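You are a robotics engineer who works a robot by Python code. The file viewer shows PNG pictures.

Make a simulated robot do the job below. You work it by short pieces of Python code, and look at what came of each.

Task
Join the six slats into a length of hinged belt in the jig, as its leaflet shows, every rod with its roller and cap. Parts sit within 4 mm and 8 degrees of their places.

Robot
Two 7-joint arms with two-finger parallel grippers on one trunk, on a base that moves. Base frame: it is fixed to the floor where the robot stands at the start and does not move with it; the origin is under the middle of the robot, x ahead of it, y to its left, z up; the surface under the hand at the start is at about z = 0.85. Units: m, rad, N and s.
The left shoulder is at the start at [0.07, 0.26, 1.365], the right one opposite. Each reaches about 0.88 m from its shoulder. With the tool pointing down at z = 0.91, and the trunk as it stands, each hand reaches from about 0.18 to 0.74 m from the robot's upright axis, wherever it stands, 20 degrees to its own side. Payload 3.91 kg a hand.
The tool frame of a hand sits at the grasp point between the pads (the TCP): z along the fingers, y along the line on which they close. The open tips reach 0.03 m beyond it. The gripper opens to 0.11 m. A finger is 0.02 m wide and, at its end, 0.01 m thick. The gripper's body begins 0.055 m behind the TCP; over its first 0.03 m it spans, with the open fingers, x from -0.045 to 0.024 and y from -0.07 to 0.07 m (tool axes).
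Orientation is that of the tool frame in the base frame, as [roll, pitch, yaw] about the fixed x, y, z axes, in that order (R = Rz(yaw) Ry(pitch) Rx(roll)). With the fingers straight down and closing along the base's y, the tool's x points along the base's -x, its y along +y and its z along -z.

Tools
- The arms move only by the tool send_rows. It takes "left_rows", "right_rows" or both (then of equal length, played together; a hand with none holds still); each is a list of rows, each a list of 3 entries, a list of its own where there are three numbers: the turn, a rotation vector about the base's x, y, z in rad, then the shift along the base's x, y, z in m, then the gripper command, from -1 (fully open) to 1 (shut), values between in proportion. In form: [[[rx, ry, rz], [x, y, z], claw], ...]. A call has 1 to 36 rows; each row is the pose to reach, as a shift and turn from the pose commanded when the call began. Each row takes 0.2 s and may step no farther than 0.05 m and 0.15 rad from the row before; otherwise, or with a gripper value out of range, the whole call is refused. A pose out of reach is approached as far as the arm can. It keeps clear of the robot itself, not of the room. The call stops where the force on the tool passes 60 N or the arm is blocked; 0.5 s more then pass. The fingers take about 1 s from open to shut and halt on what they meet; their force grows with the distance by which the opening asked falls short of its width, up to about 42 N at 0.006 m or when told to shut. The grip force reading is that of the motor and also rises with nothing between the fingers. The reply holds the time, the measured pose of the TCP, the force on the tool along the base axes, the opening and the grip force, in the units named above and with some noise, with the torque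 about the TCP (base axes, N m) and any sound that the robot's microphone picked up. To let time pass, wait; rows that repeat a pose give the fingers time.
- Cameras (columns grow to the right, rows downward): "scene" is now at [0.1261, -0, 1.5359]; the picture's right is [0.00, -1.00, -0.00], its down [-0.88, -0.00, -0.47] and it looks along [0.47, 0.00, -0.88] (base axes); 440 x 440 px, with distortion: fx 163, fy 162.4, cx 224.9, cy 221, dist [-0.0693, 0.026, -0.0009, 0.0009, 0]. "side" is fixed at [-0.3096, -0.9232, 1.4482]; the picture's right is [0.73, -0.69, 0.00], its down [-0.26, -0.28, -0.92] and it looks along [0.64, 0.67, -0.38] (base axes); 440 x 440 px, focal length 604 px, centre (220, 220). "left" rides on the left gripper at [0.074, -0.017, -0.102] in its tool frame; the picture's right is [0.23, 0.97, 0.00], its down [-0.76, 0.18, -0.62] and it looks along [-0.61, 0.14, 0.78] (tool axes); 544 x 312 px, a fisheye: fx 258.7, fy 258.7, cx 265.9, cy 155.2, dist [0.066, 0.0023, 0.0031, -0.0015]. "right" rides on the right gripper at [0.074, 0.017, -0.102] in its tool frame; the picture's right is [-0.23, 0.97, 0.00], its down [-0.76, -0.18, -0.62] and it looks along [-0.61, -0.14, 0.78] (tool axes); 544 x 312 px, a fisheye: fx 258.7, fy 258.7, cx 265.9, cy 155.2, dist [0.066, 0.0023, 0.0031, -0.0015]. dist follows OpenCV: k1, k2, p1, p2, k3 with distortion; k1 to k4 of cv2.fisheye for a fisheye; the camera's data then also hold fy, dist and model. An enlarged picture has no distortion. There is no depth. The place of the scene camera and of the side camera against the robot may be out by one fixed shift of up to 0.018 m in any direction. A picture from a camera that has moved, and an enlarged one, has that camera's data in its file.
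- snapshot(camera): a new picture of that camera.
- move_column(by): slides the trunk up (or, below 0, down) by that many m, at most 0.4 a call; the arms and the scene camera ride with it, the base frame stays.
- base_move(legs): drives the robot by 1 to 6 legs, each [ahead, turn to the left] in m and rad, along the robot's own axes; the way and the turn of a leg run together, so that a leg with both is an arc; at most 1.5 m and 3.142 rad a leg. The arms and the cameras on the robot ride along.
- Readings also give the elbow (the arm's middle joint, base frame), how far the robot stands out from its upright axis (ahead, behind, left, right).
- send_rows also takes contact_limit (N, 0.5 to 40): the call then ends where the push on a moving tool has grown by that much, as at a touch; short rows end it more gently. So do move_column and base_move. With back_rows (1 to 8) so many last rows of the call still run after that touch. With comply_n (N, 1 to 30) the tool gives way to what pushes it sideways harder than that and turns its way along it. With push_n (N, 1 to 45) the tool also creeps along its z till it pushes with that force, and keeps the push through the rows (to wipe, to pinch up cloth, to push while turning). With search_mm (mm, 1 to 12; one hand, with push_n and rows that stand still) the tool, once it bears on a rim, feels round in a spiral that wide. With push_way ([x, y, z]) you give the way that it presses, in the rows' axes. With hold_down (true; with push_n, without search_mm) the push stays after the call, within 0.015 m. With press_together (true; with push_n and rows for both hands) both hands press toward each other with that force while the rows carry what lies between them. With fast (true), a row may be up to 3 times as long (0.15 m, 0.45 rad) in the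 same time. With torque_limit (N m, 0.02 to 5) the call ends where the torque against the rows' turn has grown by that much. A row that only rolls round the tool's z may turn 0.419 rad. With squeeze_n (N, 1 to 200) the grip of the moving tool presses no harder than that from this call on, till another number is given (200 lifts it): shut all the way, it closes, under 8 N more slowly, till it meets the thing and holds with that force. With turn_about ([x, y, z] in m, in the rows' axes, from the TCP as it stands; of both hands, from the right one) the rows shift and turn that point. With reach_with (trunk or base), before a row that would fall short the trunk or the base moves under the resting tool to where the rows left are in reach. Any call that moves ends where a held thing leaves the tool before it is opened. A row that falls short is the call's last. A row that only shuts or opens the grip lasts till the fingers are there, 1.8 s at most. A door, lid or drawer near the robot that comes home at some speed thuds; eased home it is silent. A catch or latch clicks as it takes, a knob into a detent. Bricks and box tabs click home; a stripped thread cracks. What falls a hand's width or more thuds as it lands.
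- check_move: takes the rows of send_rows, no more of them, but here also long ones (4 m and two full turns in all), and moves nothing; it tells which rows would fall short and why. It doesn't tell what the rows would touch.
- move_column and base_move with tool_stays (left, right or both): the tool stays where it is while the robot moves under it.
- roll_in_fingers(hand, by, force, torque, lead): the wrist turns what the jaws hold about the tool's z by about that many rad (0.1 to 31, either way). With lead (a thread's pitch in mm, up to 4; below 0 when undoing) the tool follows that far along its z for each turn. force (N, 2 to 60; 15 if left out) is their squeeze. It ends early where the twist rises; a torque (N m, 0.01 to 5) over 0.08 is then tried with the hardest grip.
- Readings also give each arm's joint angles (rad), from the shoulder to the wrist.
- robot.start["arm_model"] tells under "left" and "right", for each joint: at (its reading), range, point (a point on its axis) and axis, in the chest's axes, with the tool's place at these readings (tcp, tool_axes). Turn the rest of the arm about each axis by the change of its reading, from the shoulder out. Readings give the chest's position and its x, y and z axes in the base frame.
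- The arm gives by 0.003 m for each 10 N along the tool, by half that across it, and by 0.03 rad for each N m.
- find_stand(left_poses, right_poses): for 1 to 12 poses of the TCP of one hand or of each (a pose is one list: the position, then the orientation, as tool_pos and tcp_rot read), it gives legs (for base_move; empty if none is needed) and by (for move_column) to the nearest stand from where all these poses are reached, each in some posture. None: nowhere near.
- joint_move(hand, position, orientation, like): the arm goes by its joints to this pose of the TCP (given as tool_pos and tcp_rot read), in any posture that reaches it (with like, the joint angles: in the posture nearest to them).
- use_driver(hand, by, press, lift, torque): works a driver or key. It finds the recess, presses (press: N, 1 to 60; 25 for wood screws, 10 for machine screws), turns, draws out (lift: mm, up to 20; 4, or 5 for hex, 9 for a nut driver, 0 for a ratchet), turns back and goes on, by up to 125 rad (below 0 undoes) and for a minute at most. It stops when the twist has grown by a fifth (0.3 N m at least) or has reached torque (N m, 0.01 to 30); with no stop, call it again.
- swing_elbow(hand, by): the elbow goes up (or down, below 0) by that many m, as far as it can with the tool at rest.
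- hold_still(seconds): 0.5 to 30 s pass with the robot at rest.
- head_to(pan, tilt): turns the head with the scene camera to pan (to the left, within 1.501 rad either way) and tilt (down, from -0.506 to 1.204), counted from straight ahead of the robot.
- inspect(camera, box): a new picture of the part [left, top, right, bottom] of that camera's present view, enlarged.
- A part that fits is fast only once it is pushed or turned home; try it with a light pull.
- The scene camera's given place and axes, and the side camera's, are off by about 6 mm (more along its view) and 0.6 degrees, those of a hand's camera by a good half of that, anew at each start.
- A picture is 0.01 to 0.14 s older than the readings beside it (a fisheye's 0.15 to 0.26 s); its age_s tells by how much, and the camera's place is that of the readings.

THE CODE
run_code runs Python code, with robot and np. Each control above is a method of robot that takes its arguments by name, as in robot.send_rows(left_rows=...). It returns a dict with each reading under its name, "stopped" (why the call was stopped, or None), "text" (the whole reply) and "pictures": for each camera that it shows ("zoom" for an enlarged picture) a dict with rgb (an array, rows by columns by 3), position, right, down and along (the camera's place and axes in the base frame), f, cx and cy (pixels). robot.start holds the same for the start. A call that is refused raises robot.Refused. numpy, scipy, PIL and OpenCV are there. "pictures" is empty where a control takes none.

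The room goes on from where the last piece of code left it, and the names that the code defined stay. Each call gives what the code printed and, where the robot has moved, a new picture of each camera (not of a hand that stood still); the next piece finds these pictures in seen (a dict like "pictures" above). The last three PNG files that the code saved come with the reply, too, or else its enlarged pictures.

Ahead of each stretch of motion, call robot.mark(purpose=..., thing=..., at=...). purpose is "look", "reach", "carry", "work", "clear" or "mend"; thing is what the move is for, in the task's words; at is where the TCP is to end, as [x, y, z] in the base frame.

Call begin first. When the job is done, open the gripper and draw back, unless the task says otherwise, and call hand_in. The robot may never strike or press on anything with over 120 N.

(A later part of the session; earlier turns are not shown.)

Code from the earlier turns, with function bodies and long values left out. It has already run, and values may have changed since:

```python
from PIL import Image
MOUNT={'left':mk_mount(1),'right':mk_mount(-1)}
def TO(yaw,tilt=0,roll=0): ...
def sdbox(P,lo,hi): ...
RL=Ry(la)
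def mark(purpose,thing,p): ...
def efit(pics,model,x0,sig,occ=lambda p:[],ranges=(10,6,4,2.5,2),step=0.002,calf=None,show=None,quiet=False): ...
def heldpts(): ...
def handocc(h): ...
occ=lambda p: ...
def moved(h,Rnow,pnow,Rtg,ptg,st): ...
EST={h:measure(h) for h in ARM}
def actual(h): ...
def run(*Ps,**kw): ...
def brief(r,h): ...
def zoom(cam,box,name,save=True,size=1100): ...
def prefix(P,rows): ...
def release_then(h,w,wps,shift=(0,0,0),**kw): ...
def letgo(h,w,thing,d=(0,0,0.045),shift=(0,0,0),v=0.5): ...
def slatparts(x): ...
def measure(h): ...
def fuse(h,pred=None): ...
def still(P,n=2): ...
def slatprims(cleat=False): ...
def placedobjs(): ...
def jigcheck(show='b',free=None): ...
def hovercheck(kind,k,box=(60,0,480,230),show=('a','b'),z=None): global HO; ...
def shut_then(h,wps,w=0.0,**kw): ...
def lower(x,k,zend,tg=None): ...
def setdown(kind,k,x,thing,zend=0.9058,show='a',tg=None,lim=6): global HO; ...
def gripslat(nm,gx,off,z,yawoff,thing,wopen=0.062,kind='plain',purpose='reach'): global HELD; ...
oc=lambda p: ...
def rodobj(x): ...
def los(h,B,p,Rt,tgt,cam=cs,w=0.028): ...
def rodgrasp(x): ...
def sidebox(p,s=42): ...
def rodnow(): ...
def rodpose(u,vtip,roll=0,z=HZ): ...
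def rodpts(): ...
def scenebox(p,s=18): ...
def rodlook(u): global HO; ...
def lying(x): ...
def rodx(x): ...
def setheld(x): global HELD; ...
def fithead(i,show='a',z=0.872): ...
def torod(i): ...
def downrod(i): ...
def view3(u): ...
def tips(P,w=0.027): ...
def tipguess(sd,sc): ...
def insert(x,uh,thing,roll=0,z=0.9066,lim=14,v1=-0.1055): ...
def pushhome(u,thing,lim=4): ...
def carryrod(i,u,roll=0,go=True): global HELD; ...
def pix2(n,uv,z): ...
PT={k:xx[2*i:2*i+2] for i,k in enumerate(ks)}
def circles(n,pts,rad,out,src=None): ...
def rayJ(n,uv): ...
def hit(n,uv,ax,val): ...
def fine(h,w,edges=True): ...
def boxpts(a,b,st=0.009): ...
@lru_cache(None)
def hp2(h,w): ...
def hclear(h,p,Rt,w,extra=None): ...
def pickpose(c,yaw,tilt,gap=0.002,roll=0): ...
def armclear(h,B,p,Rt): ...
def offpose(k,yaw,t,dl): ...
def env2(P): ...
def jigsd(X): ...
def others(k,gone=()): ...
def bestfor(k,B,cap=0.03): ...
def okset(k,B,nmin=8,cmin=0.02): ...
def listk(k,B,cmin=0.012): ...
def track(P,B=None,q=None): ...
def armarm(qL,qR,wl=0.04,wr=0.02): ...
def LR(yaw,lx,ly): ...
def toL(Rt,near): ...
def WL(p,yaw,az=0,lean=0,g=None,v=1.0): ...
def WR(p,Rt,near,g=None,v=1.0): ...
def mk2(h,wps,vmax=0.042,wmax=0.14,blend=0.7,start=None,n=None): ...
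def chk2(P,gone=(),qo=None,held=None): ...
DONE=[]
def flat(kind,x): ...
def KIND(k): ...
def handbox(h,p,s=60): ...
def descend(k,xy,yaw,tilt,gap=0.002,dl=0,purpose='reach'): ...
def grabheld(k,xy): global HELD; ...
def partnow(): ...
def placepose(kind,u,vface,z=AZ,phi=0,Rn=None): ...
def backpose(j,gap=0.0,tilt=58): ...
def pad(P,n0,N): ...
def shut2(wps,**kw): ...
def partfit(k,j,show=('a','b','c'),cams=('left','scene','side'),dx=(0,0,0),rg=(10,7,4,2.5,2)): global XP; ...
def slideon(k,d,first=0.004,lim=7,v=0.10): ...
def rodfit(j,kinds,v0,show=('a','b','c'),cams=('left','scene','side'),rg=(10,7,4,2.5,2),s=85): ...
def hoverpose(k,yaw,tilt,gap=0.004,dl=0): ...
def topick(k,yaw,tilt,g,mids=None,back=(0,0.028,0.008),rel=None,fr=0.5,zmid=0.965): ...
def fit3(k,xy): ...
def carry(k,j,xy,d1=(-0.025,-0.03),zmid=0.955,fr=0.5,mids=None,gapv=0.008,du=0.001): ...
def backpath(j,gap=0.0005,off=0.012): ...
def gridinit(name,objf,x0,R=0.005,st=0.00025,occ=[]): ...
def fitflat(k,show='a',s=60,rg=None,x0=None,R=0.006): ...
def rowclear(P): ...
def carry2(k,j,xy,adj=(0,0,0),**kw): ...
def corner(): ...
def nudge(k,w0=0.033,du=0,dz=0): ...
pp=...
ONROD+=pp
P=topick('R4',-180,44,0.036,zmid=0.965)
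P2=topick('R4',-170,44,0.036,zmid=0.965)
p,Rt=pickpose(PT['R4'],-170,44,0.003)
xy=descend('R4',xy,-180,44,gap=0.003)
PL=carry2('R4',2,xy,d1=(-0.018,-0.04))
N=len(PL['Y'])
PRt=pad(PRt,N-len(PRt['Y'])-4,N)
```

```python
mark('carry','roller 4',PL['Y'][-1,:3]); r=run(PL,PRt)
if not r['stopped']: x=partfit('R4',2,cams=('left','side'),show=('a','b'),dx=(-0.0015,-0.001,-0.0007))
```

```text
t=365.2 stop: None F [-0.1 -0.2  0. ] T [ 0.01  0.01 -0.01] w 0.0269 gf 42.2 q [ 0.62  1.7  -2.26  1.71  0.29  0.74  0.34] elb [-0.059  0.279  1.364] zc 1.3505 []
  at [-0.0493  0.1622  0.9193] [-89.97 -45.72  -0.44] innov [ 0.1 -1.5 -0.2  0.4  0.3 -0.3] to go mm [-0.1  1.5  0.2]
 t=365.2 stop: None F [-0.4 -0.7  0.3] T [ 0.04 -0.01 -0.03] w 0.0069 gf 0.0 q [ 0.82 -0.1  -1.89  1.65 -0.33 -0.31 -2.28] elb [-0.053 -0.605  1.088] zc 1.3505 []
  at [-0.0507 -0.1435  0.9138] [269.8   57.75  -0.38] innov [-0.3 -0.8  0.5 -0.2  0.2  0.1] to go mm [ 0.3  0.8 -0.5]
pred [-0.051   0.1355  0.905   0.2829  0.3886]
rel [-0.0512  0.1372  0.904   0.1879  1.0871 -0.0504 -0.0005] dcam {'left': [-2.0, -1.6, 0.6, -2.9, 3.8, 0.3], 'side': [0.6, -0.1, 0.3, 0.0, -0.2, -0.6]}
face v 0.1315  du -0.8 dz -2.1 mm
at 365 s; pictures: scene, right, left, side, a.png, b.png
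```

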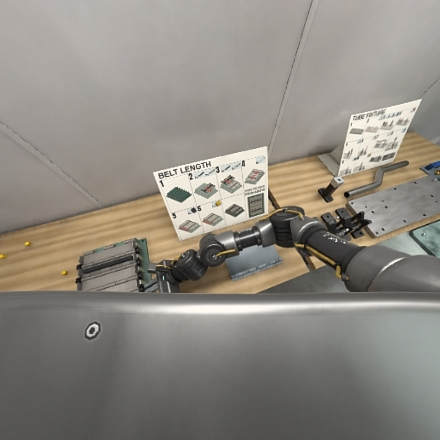

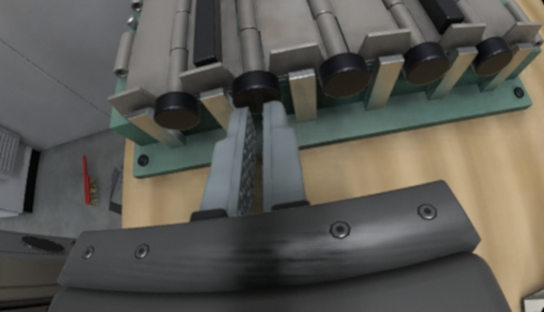

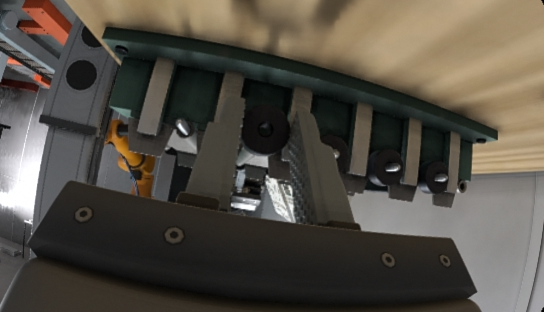

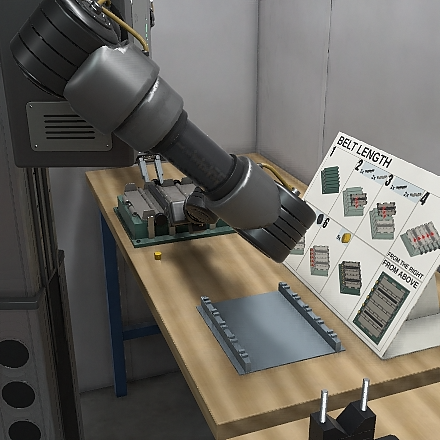

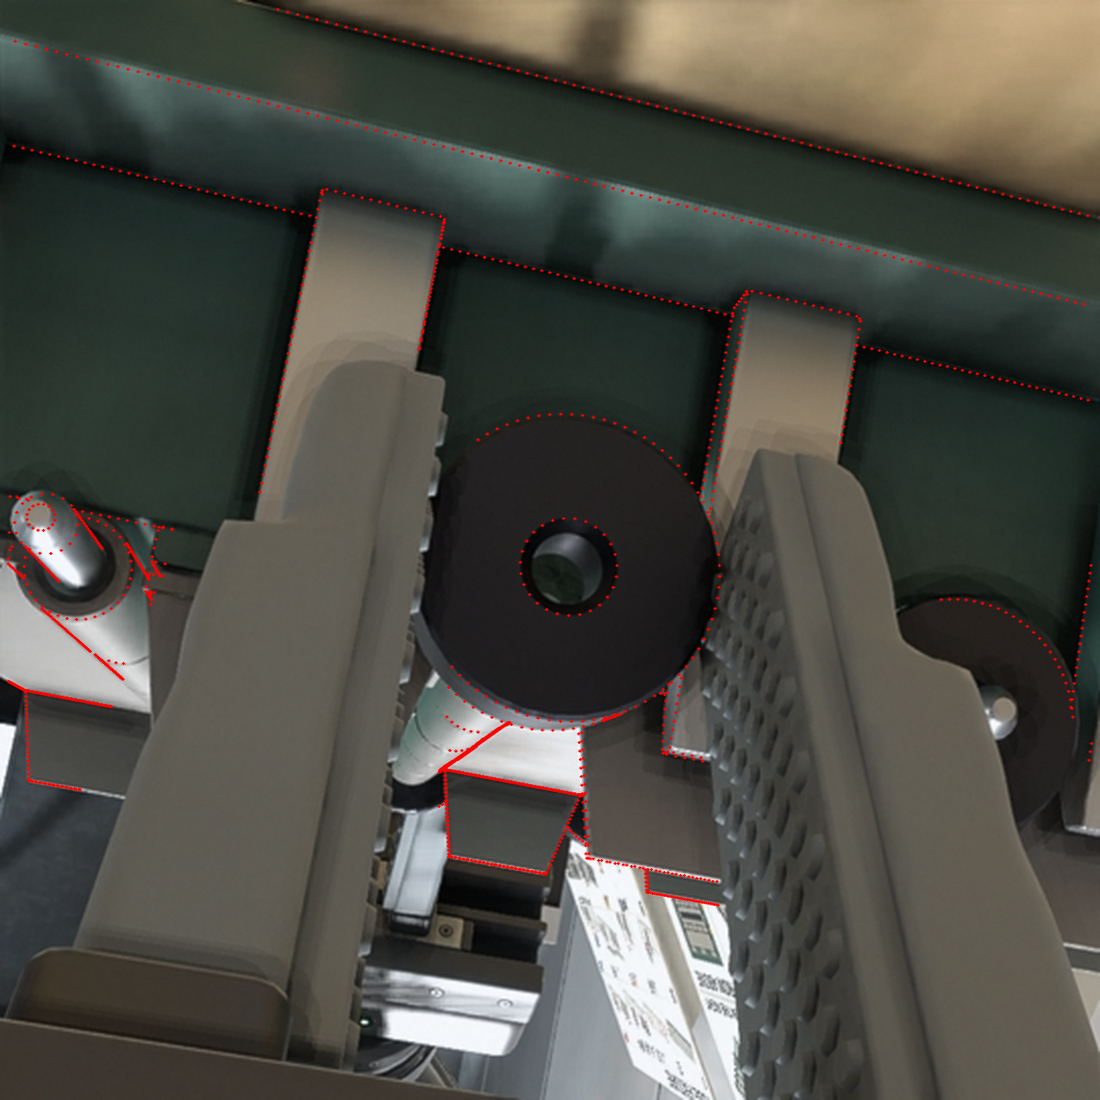

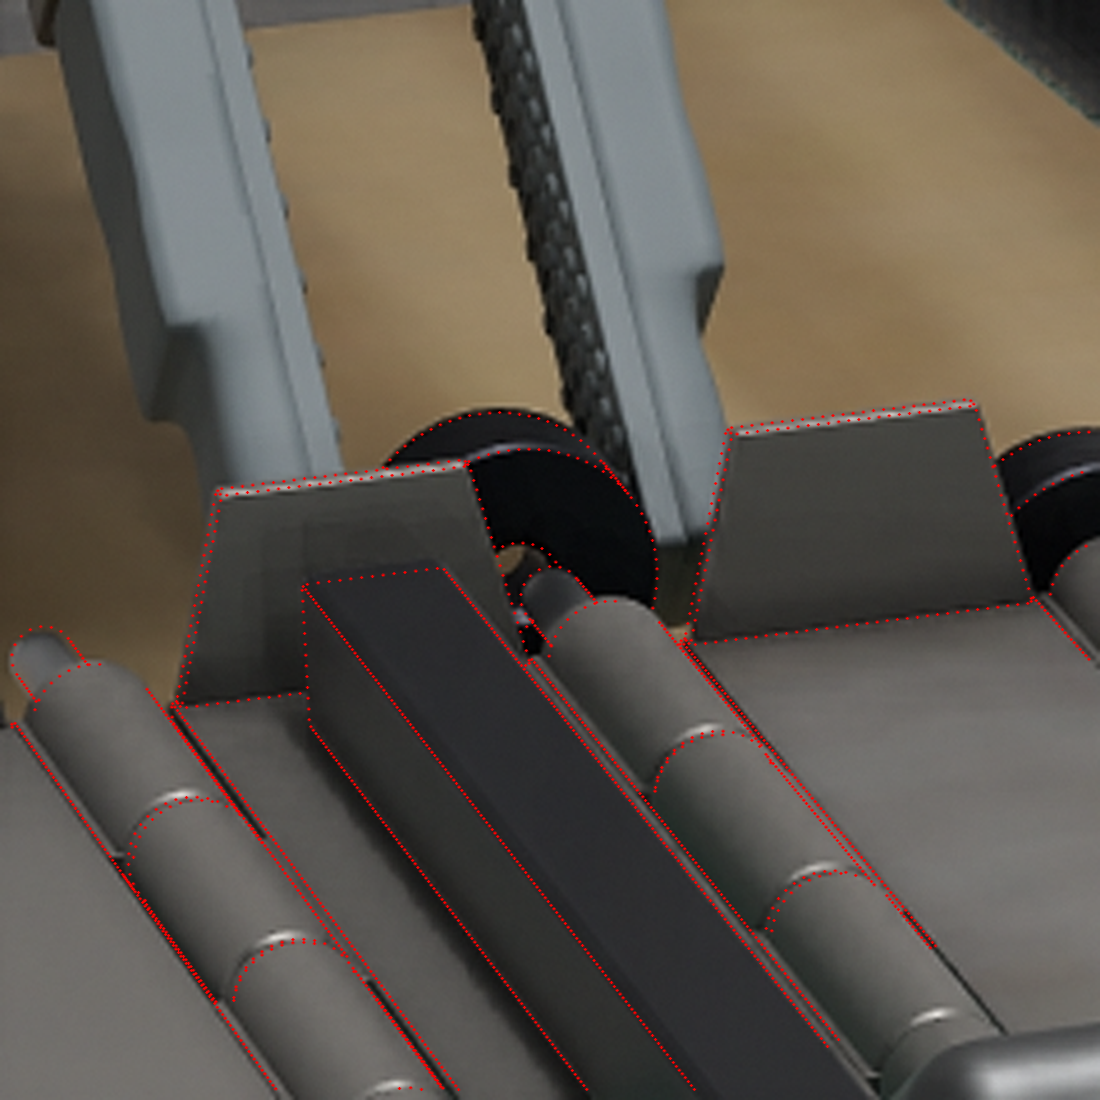

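```python
r=slideon('R4',[0.0008,-0.0205,0.0016],first=0.003,lim=6,v=0.11); print(r['left_contact_force'],corner())
if not r['stopped'] and corner()[1]>0.1108:
    r=nudge('R4'); x,pp=rodfit(2,['roller'],[0.102],show=('a','b'),cams=('left','side'))
else: x=partfit('R4',2,cams=('left','side'),show=('a','b'))
```

```text
t=366.9 stop: None F [ 0.8 -0.3 -0.6] T [ 0.07 -0.    0.  ] w 0.0269 gf 41.9 q [ 0.62  1.72 -2.22  1.78  0.24  0.68  0.32] elb [-0.06   0.278  1.363] zc 1.3505 []
  at [-0.0497  0.1428  0.9217] [-89.97 -45.72  -0.44] innov [-1.2  1.1  0.8 -0.   0.  -0. ] to go mm [ 1.2 -1.1 -0.8]
[0.6, -0.6, -0.6] [-0.0499  0.1141  0.9081]
back 0.0128 fin -0.0004 corner 0.1141
 t=370.0 stop: None F [0.3 0.7 0.3] T [-0.01 -0.01 -0.03] w 0.0125 gf 0.1 q [ 0.61  1.72 -2.21  1.78  0.25  0.68  0.32] elb [-0.06   0.278  1.363] zc 1.3505 []
  at [-0.0495  0.1428  0.9219] [-90.03 -45.72  -0.38] innov [ 0.2  0.4  0.2  0.  -0.  -0. ] to go mm [-0.2 -0.4 -0.2]
rel [-0.0509  0.9058  0.1003] dcam {'left': [-1.9, 0.0, 2.0, 0.0, 4.3, 1.3], 'side': [0.9, -0.1, 0.6, 0.0, -0.4, -0.8]}
at 371 s; pictures: scene, left, side, a.png, b.png
```

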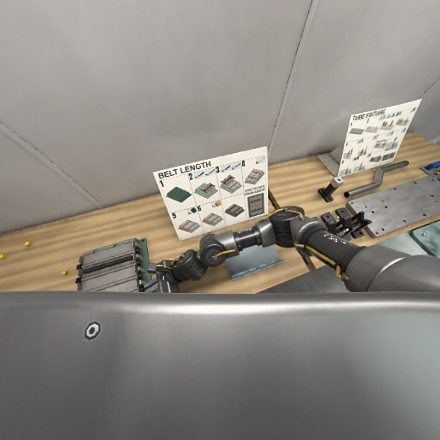

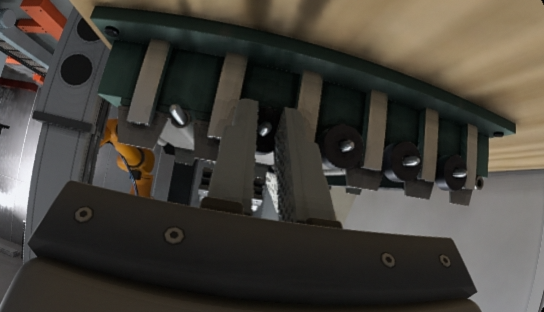

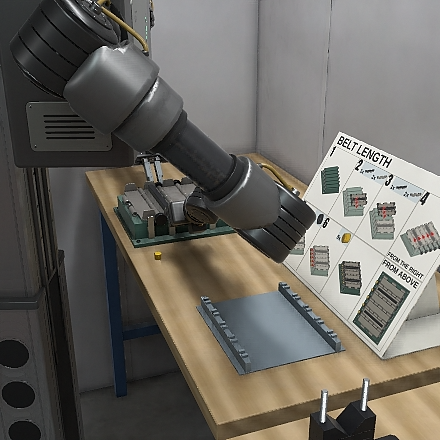

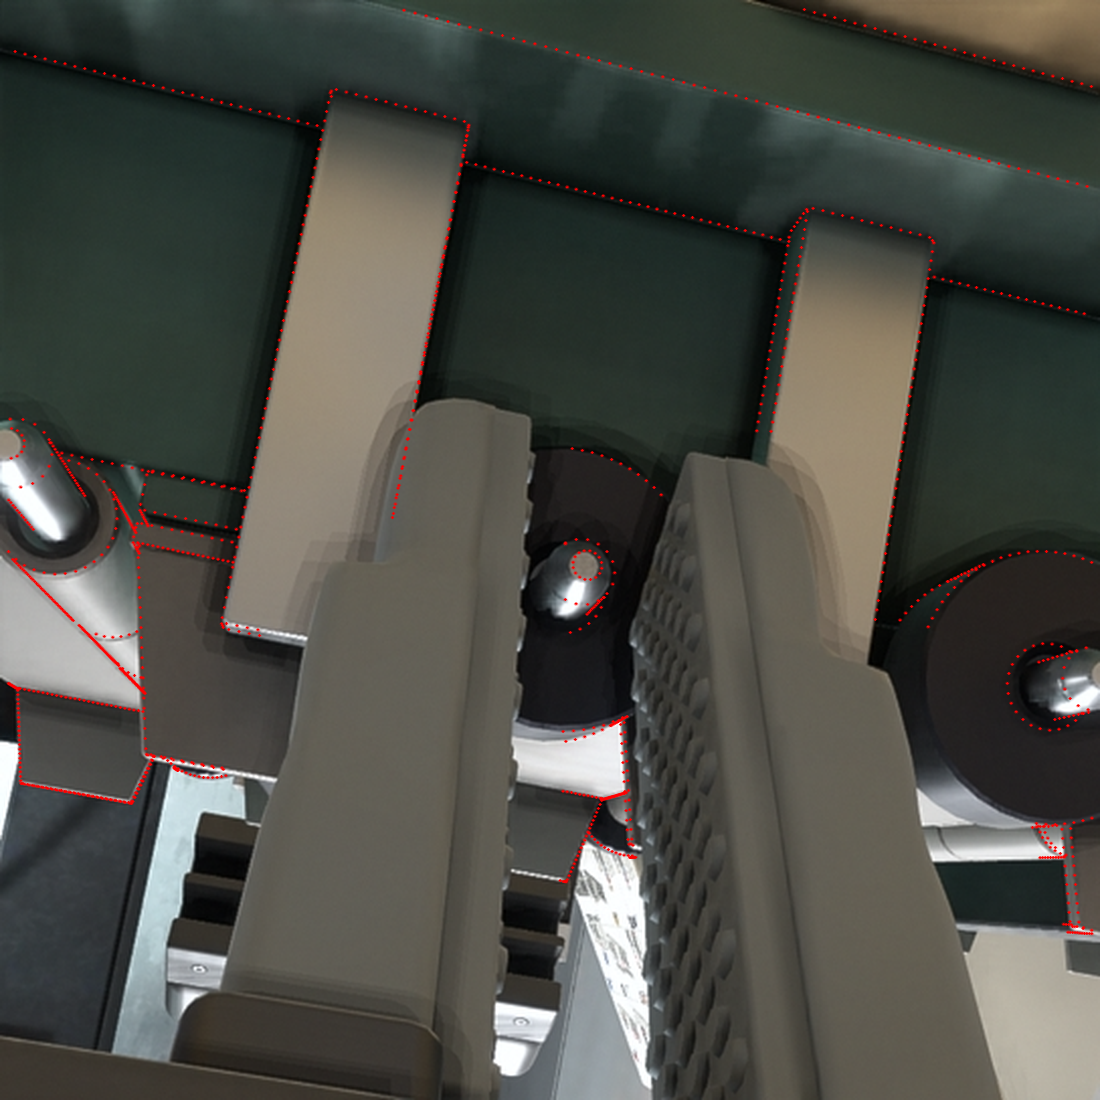

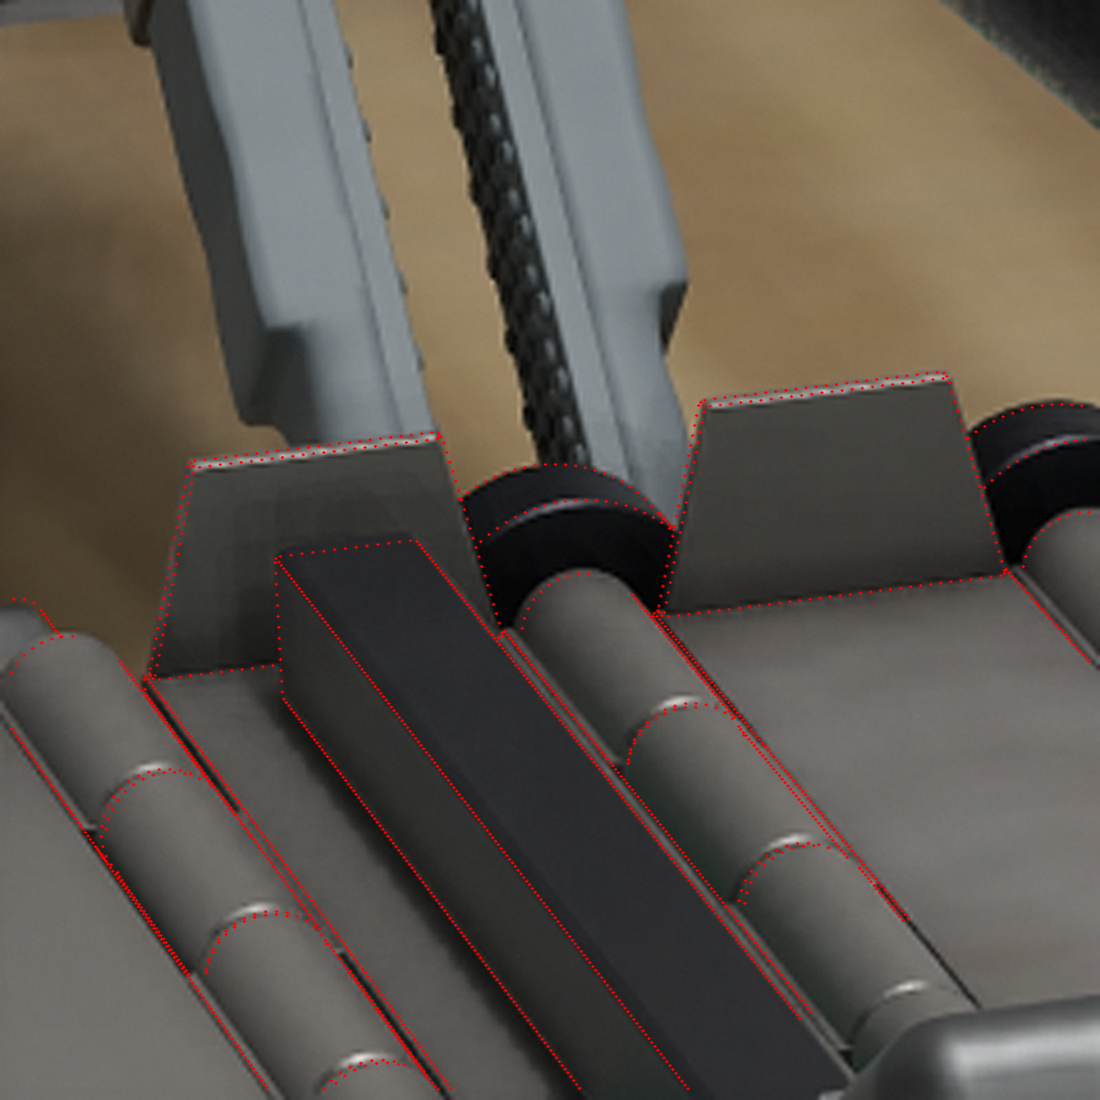

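```python
DONE.append('R4'); ONROD+=pp
for yaw,t,dl in [(-270,54,0.012),(-267,54,0.012),(-265,54,0.012),(-265,56,0.010),(-265,52,0.012),(-262,54,0.010),(-260,54,0.006)]:
    p,Rt=offpose('R5',yaw,t,dl); print(yaw,t,dl,p,[ (lambda c:'%.0f %s'%(c[0]*1e3,c[1]))(hclear('left',p+d,Rt,0.034+2*dl)) for d in([0,0,0],[0,0,0.02],[0,0.03,0.03],[0,0.06,0.04],[0,0.1,0.04])])
p0,R0=EST['left']; Rv=TO(-267,55); pv=np.array([0.333,-0.285,0.925])
a=WR(p0+[0,0.028,0.008],R0,-90,v=0.4); c=WR(pv,Rv,-267,g=0.056,v=0.8); print(a['x'],c['x'])
P=still(mk2('left',[a,WL([0.06,0.17,0.99],-130,75,45,g=0.03),WL([0.24,0.04,1.0],-200,85,50,g=0.056),WL([0.32,-0.15,0.96],-250,92,55),c]),2)
q=chk2(P,gone=DONE); print(np.round(q,2)); rowclear(P)
```

```text
@lru_cache(None)
-270 54 0.012 [ 0.342  -0.3858  0.878 ] ['9 wallB', '9 wallB', '9 wallB', '9 wallB', '9 wallB']
-267 54 0.012 [ 0.3411 -0.3864  0.878 ] ['8 rib', '12 wallB', '12 wallB', '12 wallB', '12 wallB']
-265 54 0.012 [ 0.3405 -0.3869  0.878 ] ['5 rib', '10 rib', '13 wallB', '13 wallB', '13 wallB']
-265 56 0.01 [ 0.3424 -0.3858  0.8773] ['7 rib', '11 rib', '12 wallB', '12 wallB', '12 wallB']
-265 52 0.012 [ 0.3405 -0.3878  0.8786] ['5 rib', '10 rib', '13 wallB', '13 wallB', '13 wallB']
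-262 54 0.01 [ 0.3416 -0.3874  0.878 ] ['3 rib', '7 rib', '14 wallB', '14 wallB', '14 wallB']
-260 54 0.006 [ 0.3449 -0.3871  0.878 ] ['3 rib', '8 rib', '12 wallB', '12 wallB', '12 wallB']
[ -0.0495   0.1708   0.9299 -90.1859   0.4423  45.7211] [   0.333    -0.285     0.925  -267.       -2.8785   54.9246]
left rows 31 nmin 21 17 hand 6.0 jig 0 arm 23 wallB 28 arms 227 j7 -1.89..0.32 | every row is in reach
[[ 0.65  1.72 -2.25  1.77  0.24  0.69  0.32]
 [ 0.64  1.73 -2.24  1.74  0.24  0.73  0.31]
 [ 0.61  1.75 -2.16  1.72  0.18  0.77  0.26]
 [ 0.54  1.77 -1.99  1.72  0.06  0.8   0.15]
 [ 0.55  1.79 -1.86  1.71 -0.12  0.83 -0.  ]
 [ 0.56  1.79 -1.73  1.69 -0.3   0.86 -0.16]
 [ 0.48  1.78 -1.56  1.66 -0.43  0.89 -0.3 ]
 [ 0.51  1.76 -1.49  1.64 -0.55  0.9  -0.45]
 [ 0.57  1.73 -1.46  1.63 -0.61  0.89 -0.56]
 [ 0.53  1.71 -1.38  1.63 -0.61  0.88 -0.66]
 [ 0.46  1.68 -1.27  1.62 -0.61  0.87 -0.75]
 [ 0.57  1.64 -1.3   1.6  -0.67  0.85 -0.87]
 [ 0.85  1.6  -1.5   1.58 -0.73  0.83 -1.  ]
 [ 1.84  1.57 -2.46  1.56 -0.73  0.83 -1.1 ]
 [ 1.89  1.51 -2.56  1.55 -0.61  0.84 -1.14]
 [ 1.73  1.47 -2.4   1.53 -0.55  0.85 -1.22]
 [ 1.73  1.42 -2.44  1.53 -0.43  0.84 -1.26]
 [ 1.69  1.37 -2.44  1.54 -0.3   0.81 -1.3 ]
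 [ 1.64  1.31 -2.44  1.55 -0.18  0.77 -1.34]
 [ 1.61  1.24 -2.46  1.54 -0.06  0.72 -1.39]
 [ 1.55  1.19 -2.42  1.53  0.    0.68 -1.47]
 [ 1.51  1.13 -2.39  1.51  0.06  0.64 -1.55]
 [ 1.47  1.06 -2.37  1.49  0.12  0.6  -1.63]
 [ 1.45  0.99 -2.38  1.46  0.18  0.55 -1.68]
 [ 1.41  0.93 -2.34  1.45  0.18  0.51 -1.74]
 [ 1.38  0.87 -2.3   1.43  0.18  0.46 -1.79]
 [ 1.35  0.81 -2.28  1.4   0.18  0.42 -1.84]
 [ 1.33  0.75 -2.26  1.37  0.18  0.4  -1.87]
 [ 1.32  0.73 -2.25  1.35  0.18  0.39 -1.89]
 [ 1.32  0.73 -2.25  1.35  0.18  0.39 -1.89]
 [ 1.32  0.73 -2.25  1.35  0.18  0.39 -1.89]]
['68 table', '72 table', '80 table', '91 table', '104 table', '117 table', '129 table', '137 table', '137 table', '135 table', '134 table', '134 table', '131 wallB', '109 wallB', '89 wallB', '70 wallB', '55 wallB', '45 wallB', '38 wallB', '32 wallB', '28 wallB', '26 wallB', '24 wallB', '25 wallB', '24 wallB', '22 wallB', '21 wallB', '20 wallB', '19 wallB', '19 wallB', '19 wallB']
at 375 s; pictures: scene, side
```

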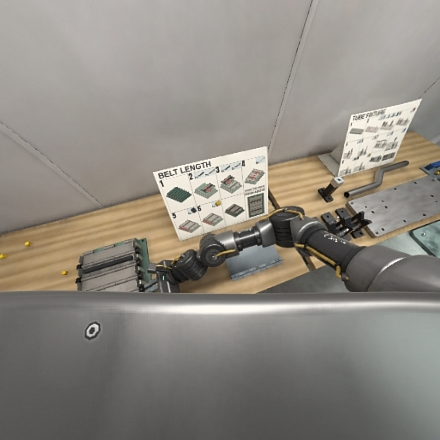

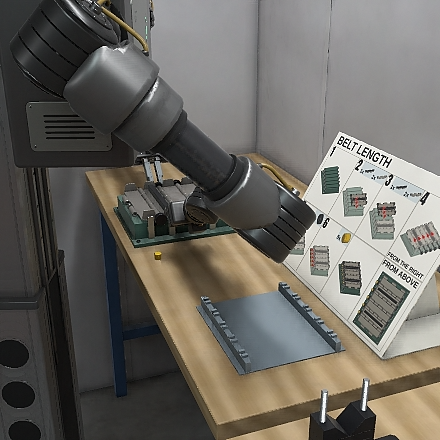

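```python
Rv=TO(-266,55); pv=np.array([0.327,-0.288,0.922]); c=WR(pv,Rv,-266,g=0.056,v=0.75)
PL=still(mk2('left',[a,WL([0.055,0.17,0.99],-128,80,45,g=0.03),WL([0.225,0.04,1.0],-198,95,50,g=0.056),WL([0.305,-0.15,0.96],-248,100,55),c]),2)
PRt=backpath(1,gap=0.001); N=len(PL['Y']); PRt=pad(PRt,3,N)
q=chk2(PL,gone=DONE); q2=chk2(PRt,gone=DONE); rowclear(PL); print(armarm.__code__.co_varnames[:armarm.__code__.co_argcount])
```

```text
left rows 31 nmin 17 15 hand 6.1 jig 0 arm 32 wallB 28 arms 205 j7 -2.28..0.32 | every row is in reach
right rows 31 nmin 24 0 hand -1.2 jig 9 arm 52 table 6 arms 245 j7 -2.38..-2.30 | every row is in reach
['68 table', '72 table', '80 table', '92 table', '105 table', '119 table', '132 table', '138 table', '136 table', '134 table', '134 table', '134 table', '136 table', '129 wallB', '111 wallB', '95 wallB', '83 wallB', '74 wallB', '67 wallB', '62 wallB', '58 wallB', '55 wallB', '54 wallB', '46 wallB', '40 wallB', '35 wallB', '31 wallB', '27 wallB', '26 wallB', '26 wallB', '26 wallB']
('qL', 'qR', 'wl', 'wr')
at 380 s; pictures: scene, side
```

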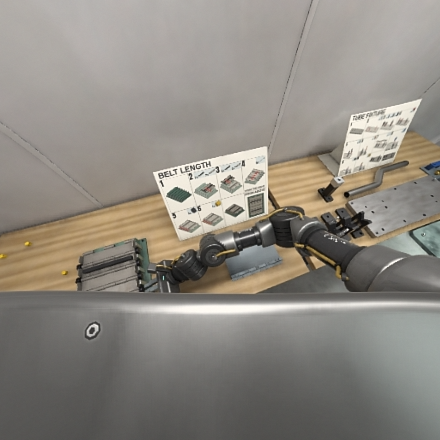

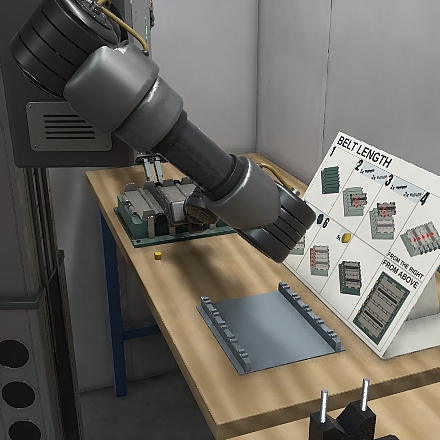

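```python
mark('reach','roller 5',PL['Y'][-1,:3]); r=run(PL,PRt)
im=robot.snapshot(camera='left')['pictures']['left']['rgb']; Image.fromarray(im).resize((1632,936),Image.LANCZOS).save('b.png')
xy=fitflat('R5',R=0.014,s=45)
```

```text
t=386.7 stop: None F [-0.2  0.9  0.4] T [ 0.01  0.05 -0.01] w 0.0556 gf 0.0 q [ 0.89  0.79 -1.31  1.36 -0.53  0.29 -2.34] elb [0.14  0.07  1.172] zc 1.348 []
  at [ 0.3257 -0.2884  0.9205] [-265.52   54.77    0.78] innov [-1.3 -0.4 -1.5  0.2  0.5 -0.2] to go mm [1.3 0.4 1.5]
 t=386.7 stop: None F [-0.4  0.6  0.5] T [0.02 0.01 0.03] w 0.0069 gf 0.1 q [ 0.76 -0.07 -1.93  1.76 -0.28 -0.44 -2.32] elb [-0.078 -0.61   1.066] zc 1.348 []
  at [-0.1013 -0.1434  0.9142] [269.97  58.16   0.15] innov [-0.9 -0.7  0.9  0.2 -0.1 -0.2] to go mm [ 0.9  0.7 -0.9]
fit [ 0.3564 -0.4052] sd [0. 0.] n 230 rms 0.45
R5 hand cam [ 0.3564 -0.4052] before [ 0.354 -0.404]
at 387 s; pictures: scene, right, left, side, b.png, a.png
```

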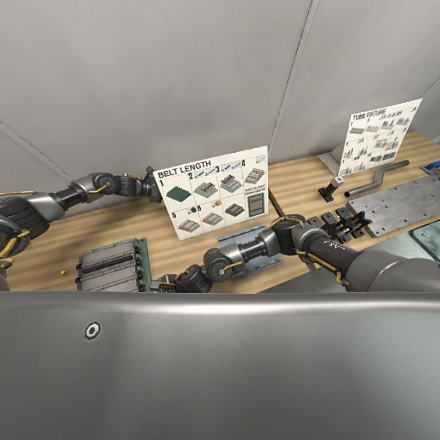

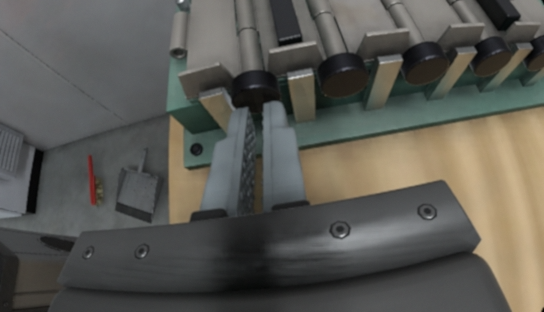

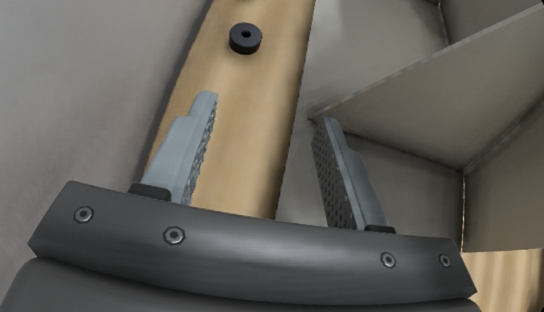

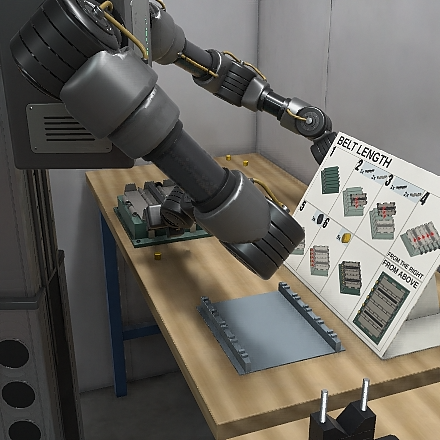

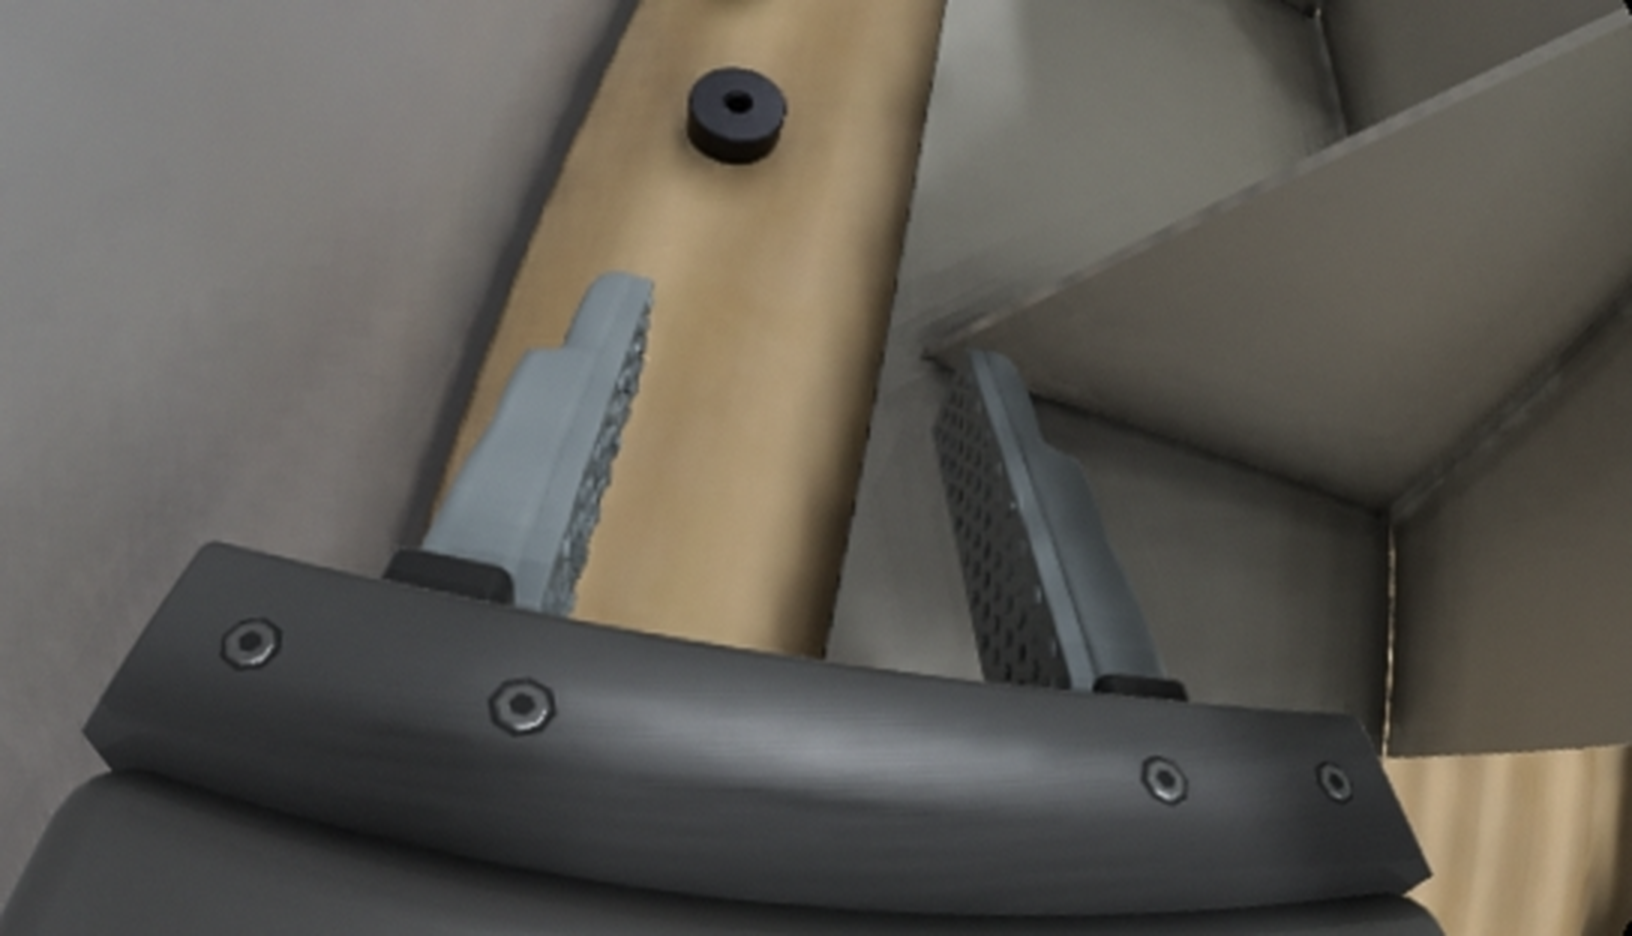

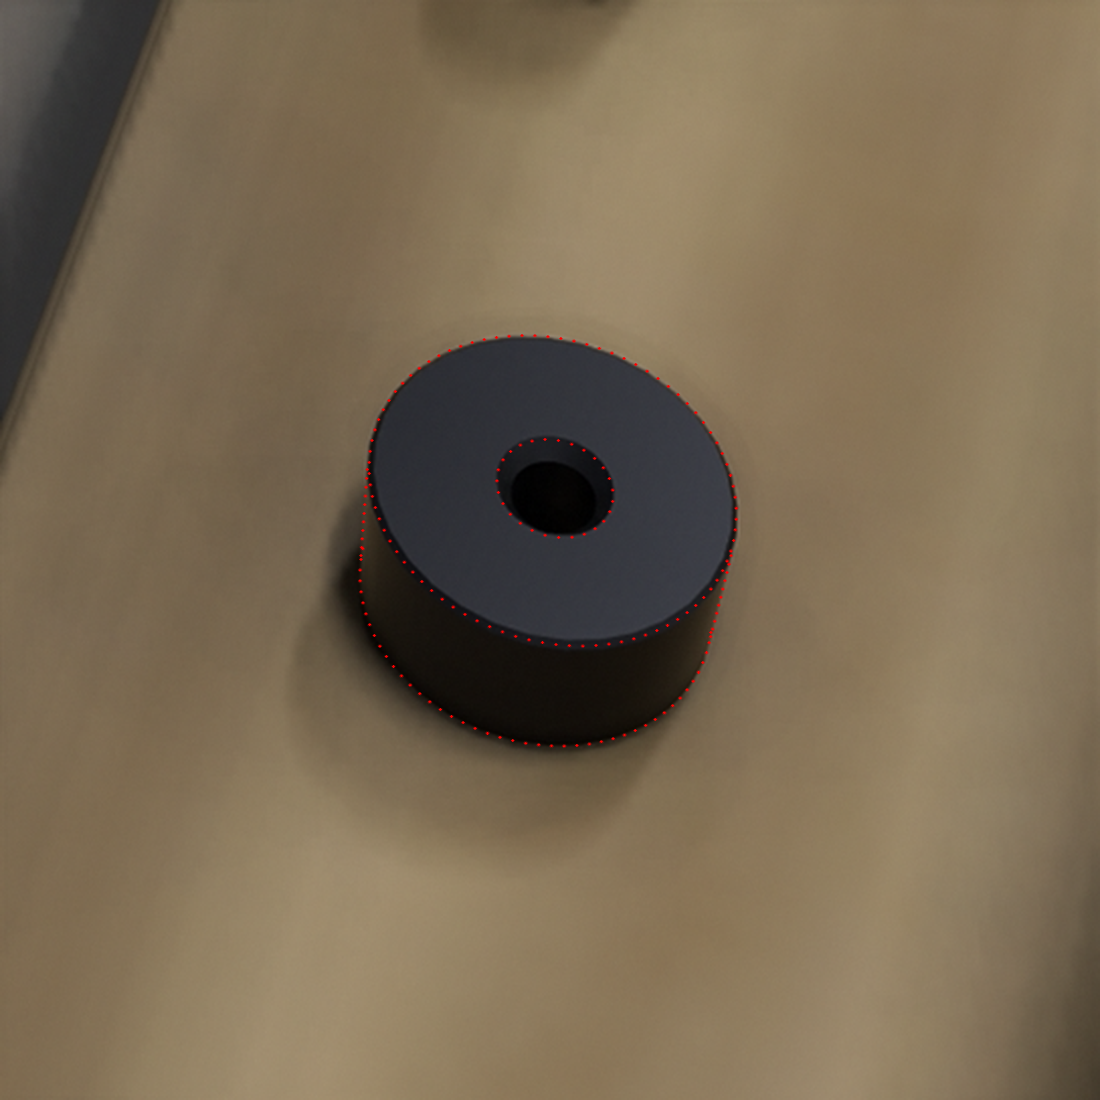

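```python
def fishray(px,py,h='left'):
    Rm,tm=MOUNT[h]; t,Rt=EST[h]; x=(px-265.9)/258.7; y=(py-155.2)/258.7; rd=np.hypot(x,y); th=rd
    for _ in range(20): th=rd/(1+0.066*th**2+0.0023*th**4+0.0031*th**6-0.0015*th**8)
    d=np.array([np.sin(th)*x/rd,np.sin(th)*y/rd,np.cos(th)]); return t+Rt@tm,Rt@Rm@d
def fishhit(px,py,ax,val,s=3):
    o,d=fishray((px+0.5)/s-0.5,(py+0.5)/s-0.5); return o+d*(val-o[ax])/d[ax]
print('cam',fishray(200,100)[0])
for nm,pt,z in [('ribfoot',(925,352),0.853),('ribbase',(1390,515),0.853),('ribbase mid',(1100,415),0.853),('plate',(945,0),0.853),('plate',(825,655),0.853),('edge',(640,0),0.85),('edge',(545,205),0.85),('edge',(432,525),0.85),('rib2base',(1315,10),0.853)]: print(nm,fishhit(*pt,2,z))
vr=fishhit(1100,415,2,0.853)[1]
for pt in [(1000,325),(1200,222),(1400,125),(1630,28)]: print('rib edge',fishhit(*pt,1,vr))
print('strip',[fishhit(*pt,0,0.407) for pt in[(612,0),(520,200),(410,500)]])
zoom('left',[250,0,544,200],'a'); zoom('left',[100,0,290,190],'b')
```

```text
cam [ 0.3411 -0.2465  1.0398]
ribfoot [ 0.2874 -0.3471  0.853 ]
ribbase [ 0.1005 -0.3429  0.853 ]
ribbase mid [ 0.2307 -0.344   0.853 ]
plate [ 0.2979 -0.4951  0.853 ]
plate [ 0.2997 -0.2605  0.853 ]
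edge [ 0.4007 -0.4528  0.85  ]
edge [ 0.4014 -0.3633  0.85  ]
edge [ 0.4009 -0.2688  0.85  ]
rib2base [ 0.0983 -0.6181  0.853 ]
rib edge [ 0.2781 -0.344   0.8833]
rib edge [ 0.2624 -0.344   0.9416]
rib edge [ 0.2507 -0.344   0.9815]
rib edge [ 0.2379 -0.344   1.0176]
strip [array([ 0.407 , -0.4419,  0.8574]), array([ 0.407 , -0.3597,  0.8553]), array([ 0.407 , -0.2729,  0.8537])]
at 387 s; pictures: a.png, b.png
```

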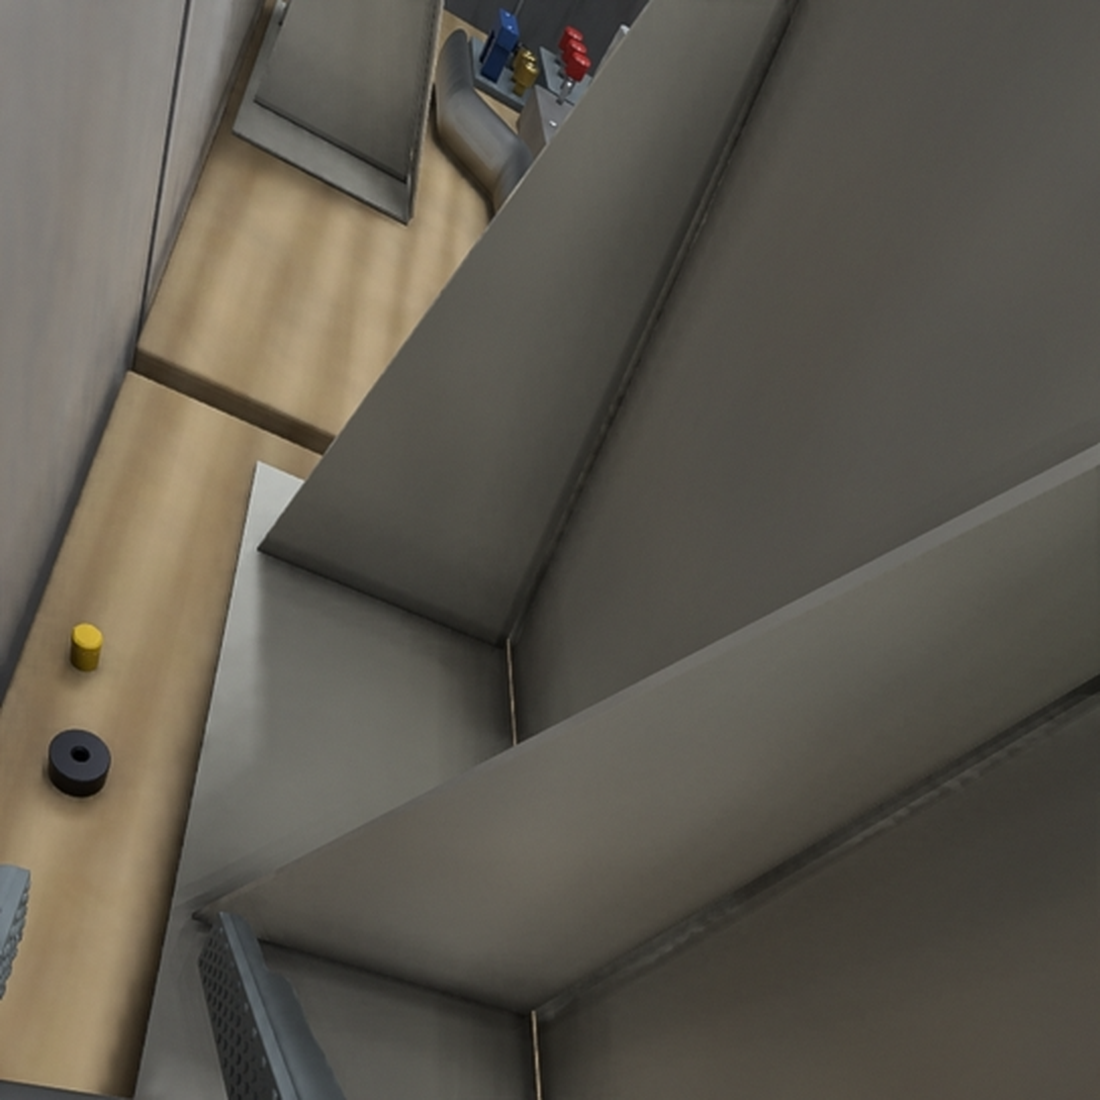

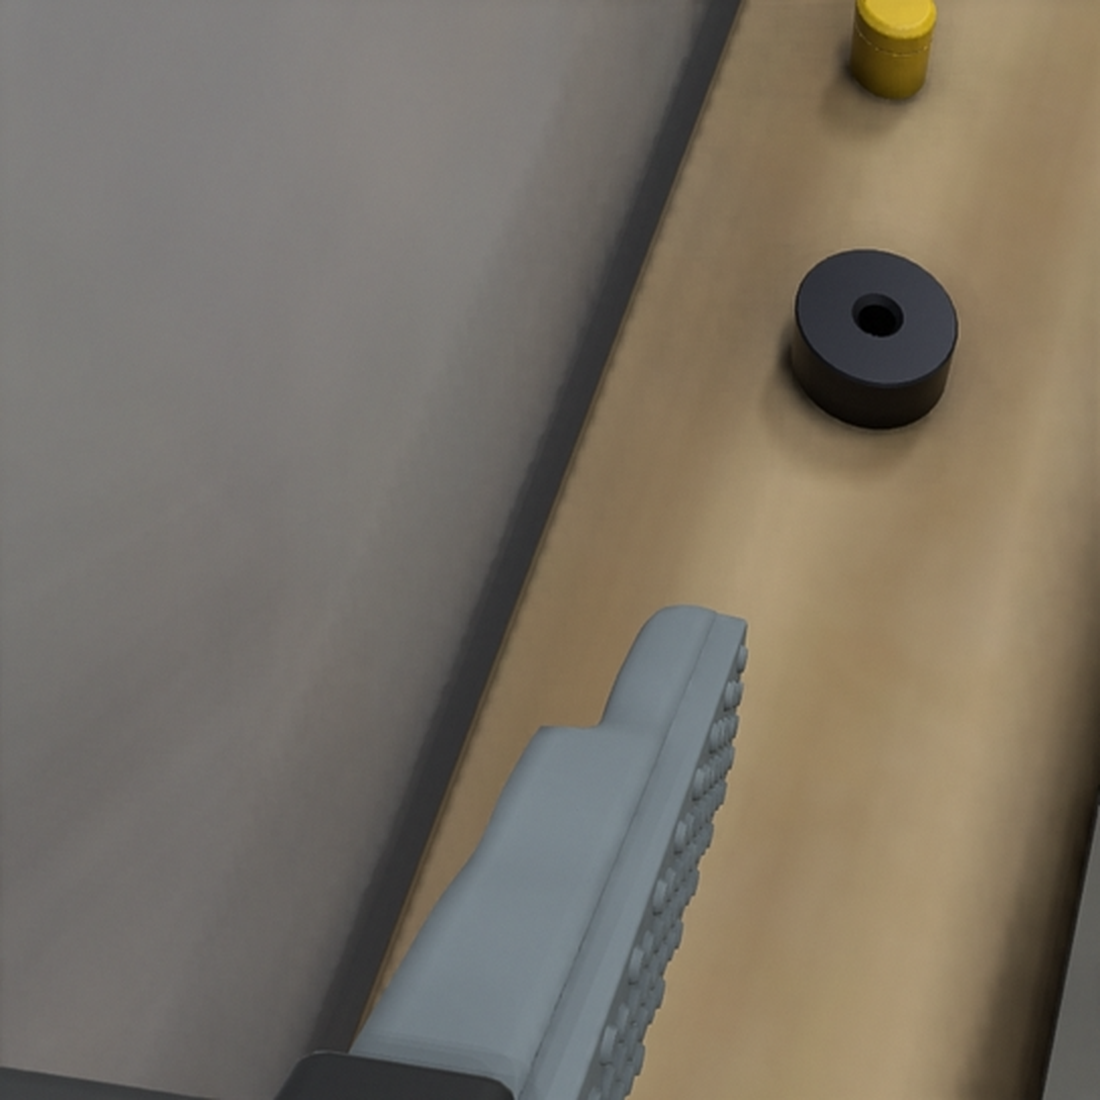

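```python
PT['R5']=xy.copy()
zoom('left',[215,0,275,40],'h1',False); x1=gridinit('h1',lambda x:flat('cap',x),PT['C5'],R=0.016,st=0.0005); xc=efit(['h1'],lambda x,p:[flat('cap',x)],x1,[.004,.004],ranges=(4,2.5,2),step=0.0008,show=['a']); print(xc)
def env2(P):
    Q=(P-[0.1085,0,0.853])@RL; tri_=np.maximum(np.maximum(-Q[:,0],(P[:,0]-0.2885)*0.96+(P[:,2]-0.853)*0.279),0.85-P[:,2])
    rib=lambda v:np.where(tri_>0,np.hypot(tri_,np.maximum(np.abs(P[:,1]-v)-0.004,0)),np.abs(P[:,1]-v)-0.004)
    return {'wallL':0.511-P[:,1],'wallB':0.409-P[:,0],'leaf':sdbox(Q,[0,-0.686,0],[0.006,-0.262,0.303]),'rib':np.minimum(rib(-0.347),rib(-0.61))}
for yaw in(-270,-268,-266,-264):
  for t in(50,54):
    for dl in(0.008,0.011,0.014):
        p,Rt=offpose('R5',yaw,t,dl); print(yaw,t,dl,[ (lambda c:'%.0f %s'%(c[0]*1e3,c[1]))(hclear('left',p+d,Rt,0.034+2*dl)) for d in([0,0,0],[0,0,0.02],[0,0.03,0.03])])
```

```text
fit [ 0.3687 -0.4723] sd [0.0001 0.0001] n 33 rms 0.35
[ 0.3687 -0.4723]
-270 50 0.008 ['5 wallB', '5 wallB', '5 wallB']
-270 50 0.011 ['8 wallB', '8 wallB', '8 wallB']
-270 50 0.014 ['11 wallB', '11 wallB', '11 wallB']
-270 54 0.008 ['5 wallB', '5 wallB', '5 wallB']
-270 54 0.011 ['8 wallB', '8 wallB', '8 wallB']
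-270 54 0.014 ['11 wallB', '11 wallB', '11 wallB']
-268 50 0.008 ['6 wallB', '6 wallB', '6 wallB']
-268 50 0.011 ['9 wallB', '9 wallB', '9 wallB']
-268 50 0.014 ['10 rib', '12 wallB', '12 wallB']
-268 54 0.008 ['6 wallB', '6 wallB', '6 wallB']
-268 54 0.011 ['9 wallB', '9 wallB', '9 wallB']
-268 54 0.014 ['10 rib', '12 wallB', '12 wallB']
-266 50 0.008 ['8 wallB', '8 wallB', '8 wallB']
-266 50 0.011 ['10 rib', '11 wallB', '11 wallB']
-266 50 0.014 ['7 rib', '13 rib', '14 wallB']
-266 54 0.008 ['8 wallB', '8 wallB', '8 wallB']
-266 54 0.011 ['10 rib', '11 wallB', '11 wallB']
-266 54 0.014 ['8 rib', '12 rib', '14 wallB']
-264 50 0.008 ['9 wallB', '9 wallB', '9 wallB']
-264 50 0.011 ['7 rib', '12 rib', '12 wallB']
-264 50 0.014 ['5 rib', '9 rib', '15 wallB']
-264 54 0.008 ['10 rib', '10 wallB', '10 wallB']
-264 54 0.011 ['7 rib', '12 rib', '13 wallB']
-264 54 0.014 ['4 rib', '9 rib', '16 wallB']
at 387 s; pictures: a.png
```

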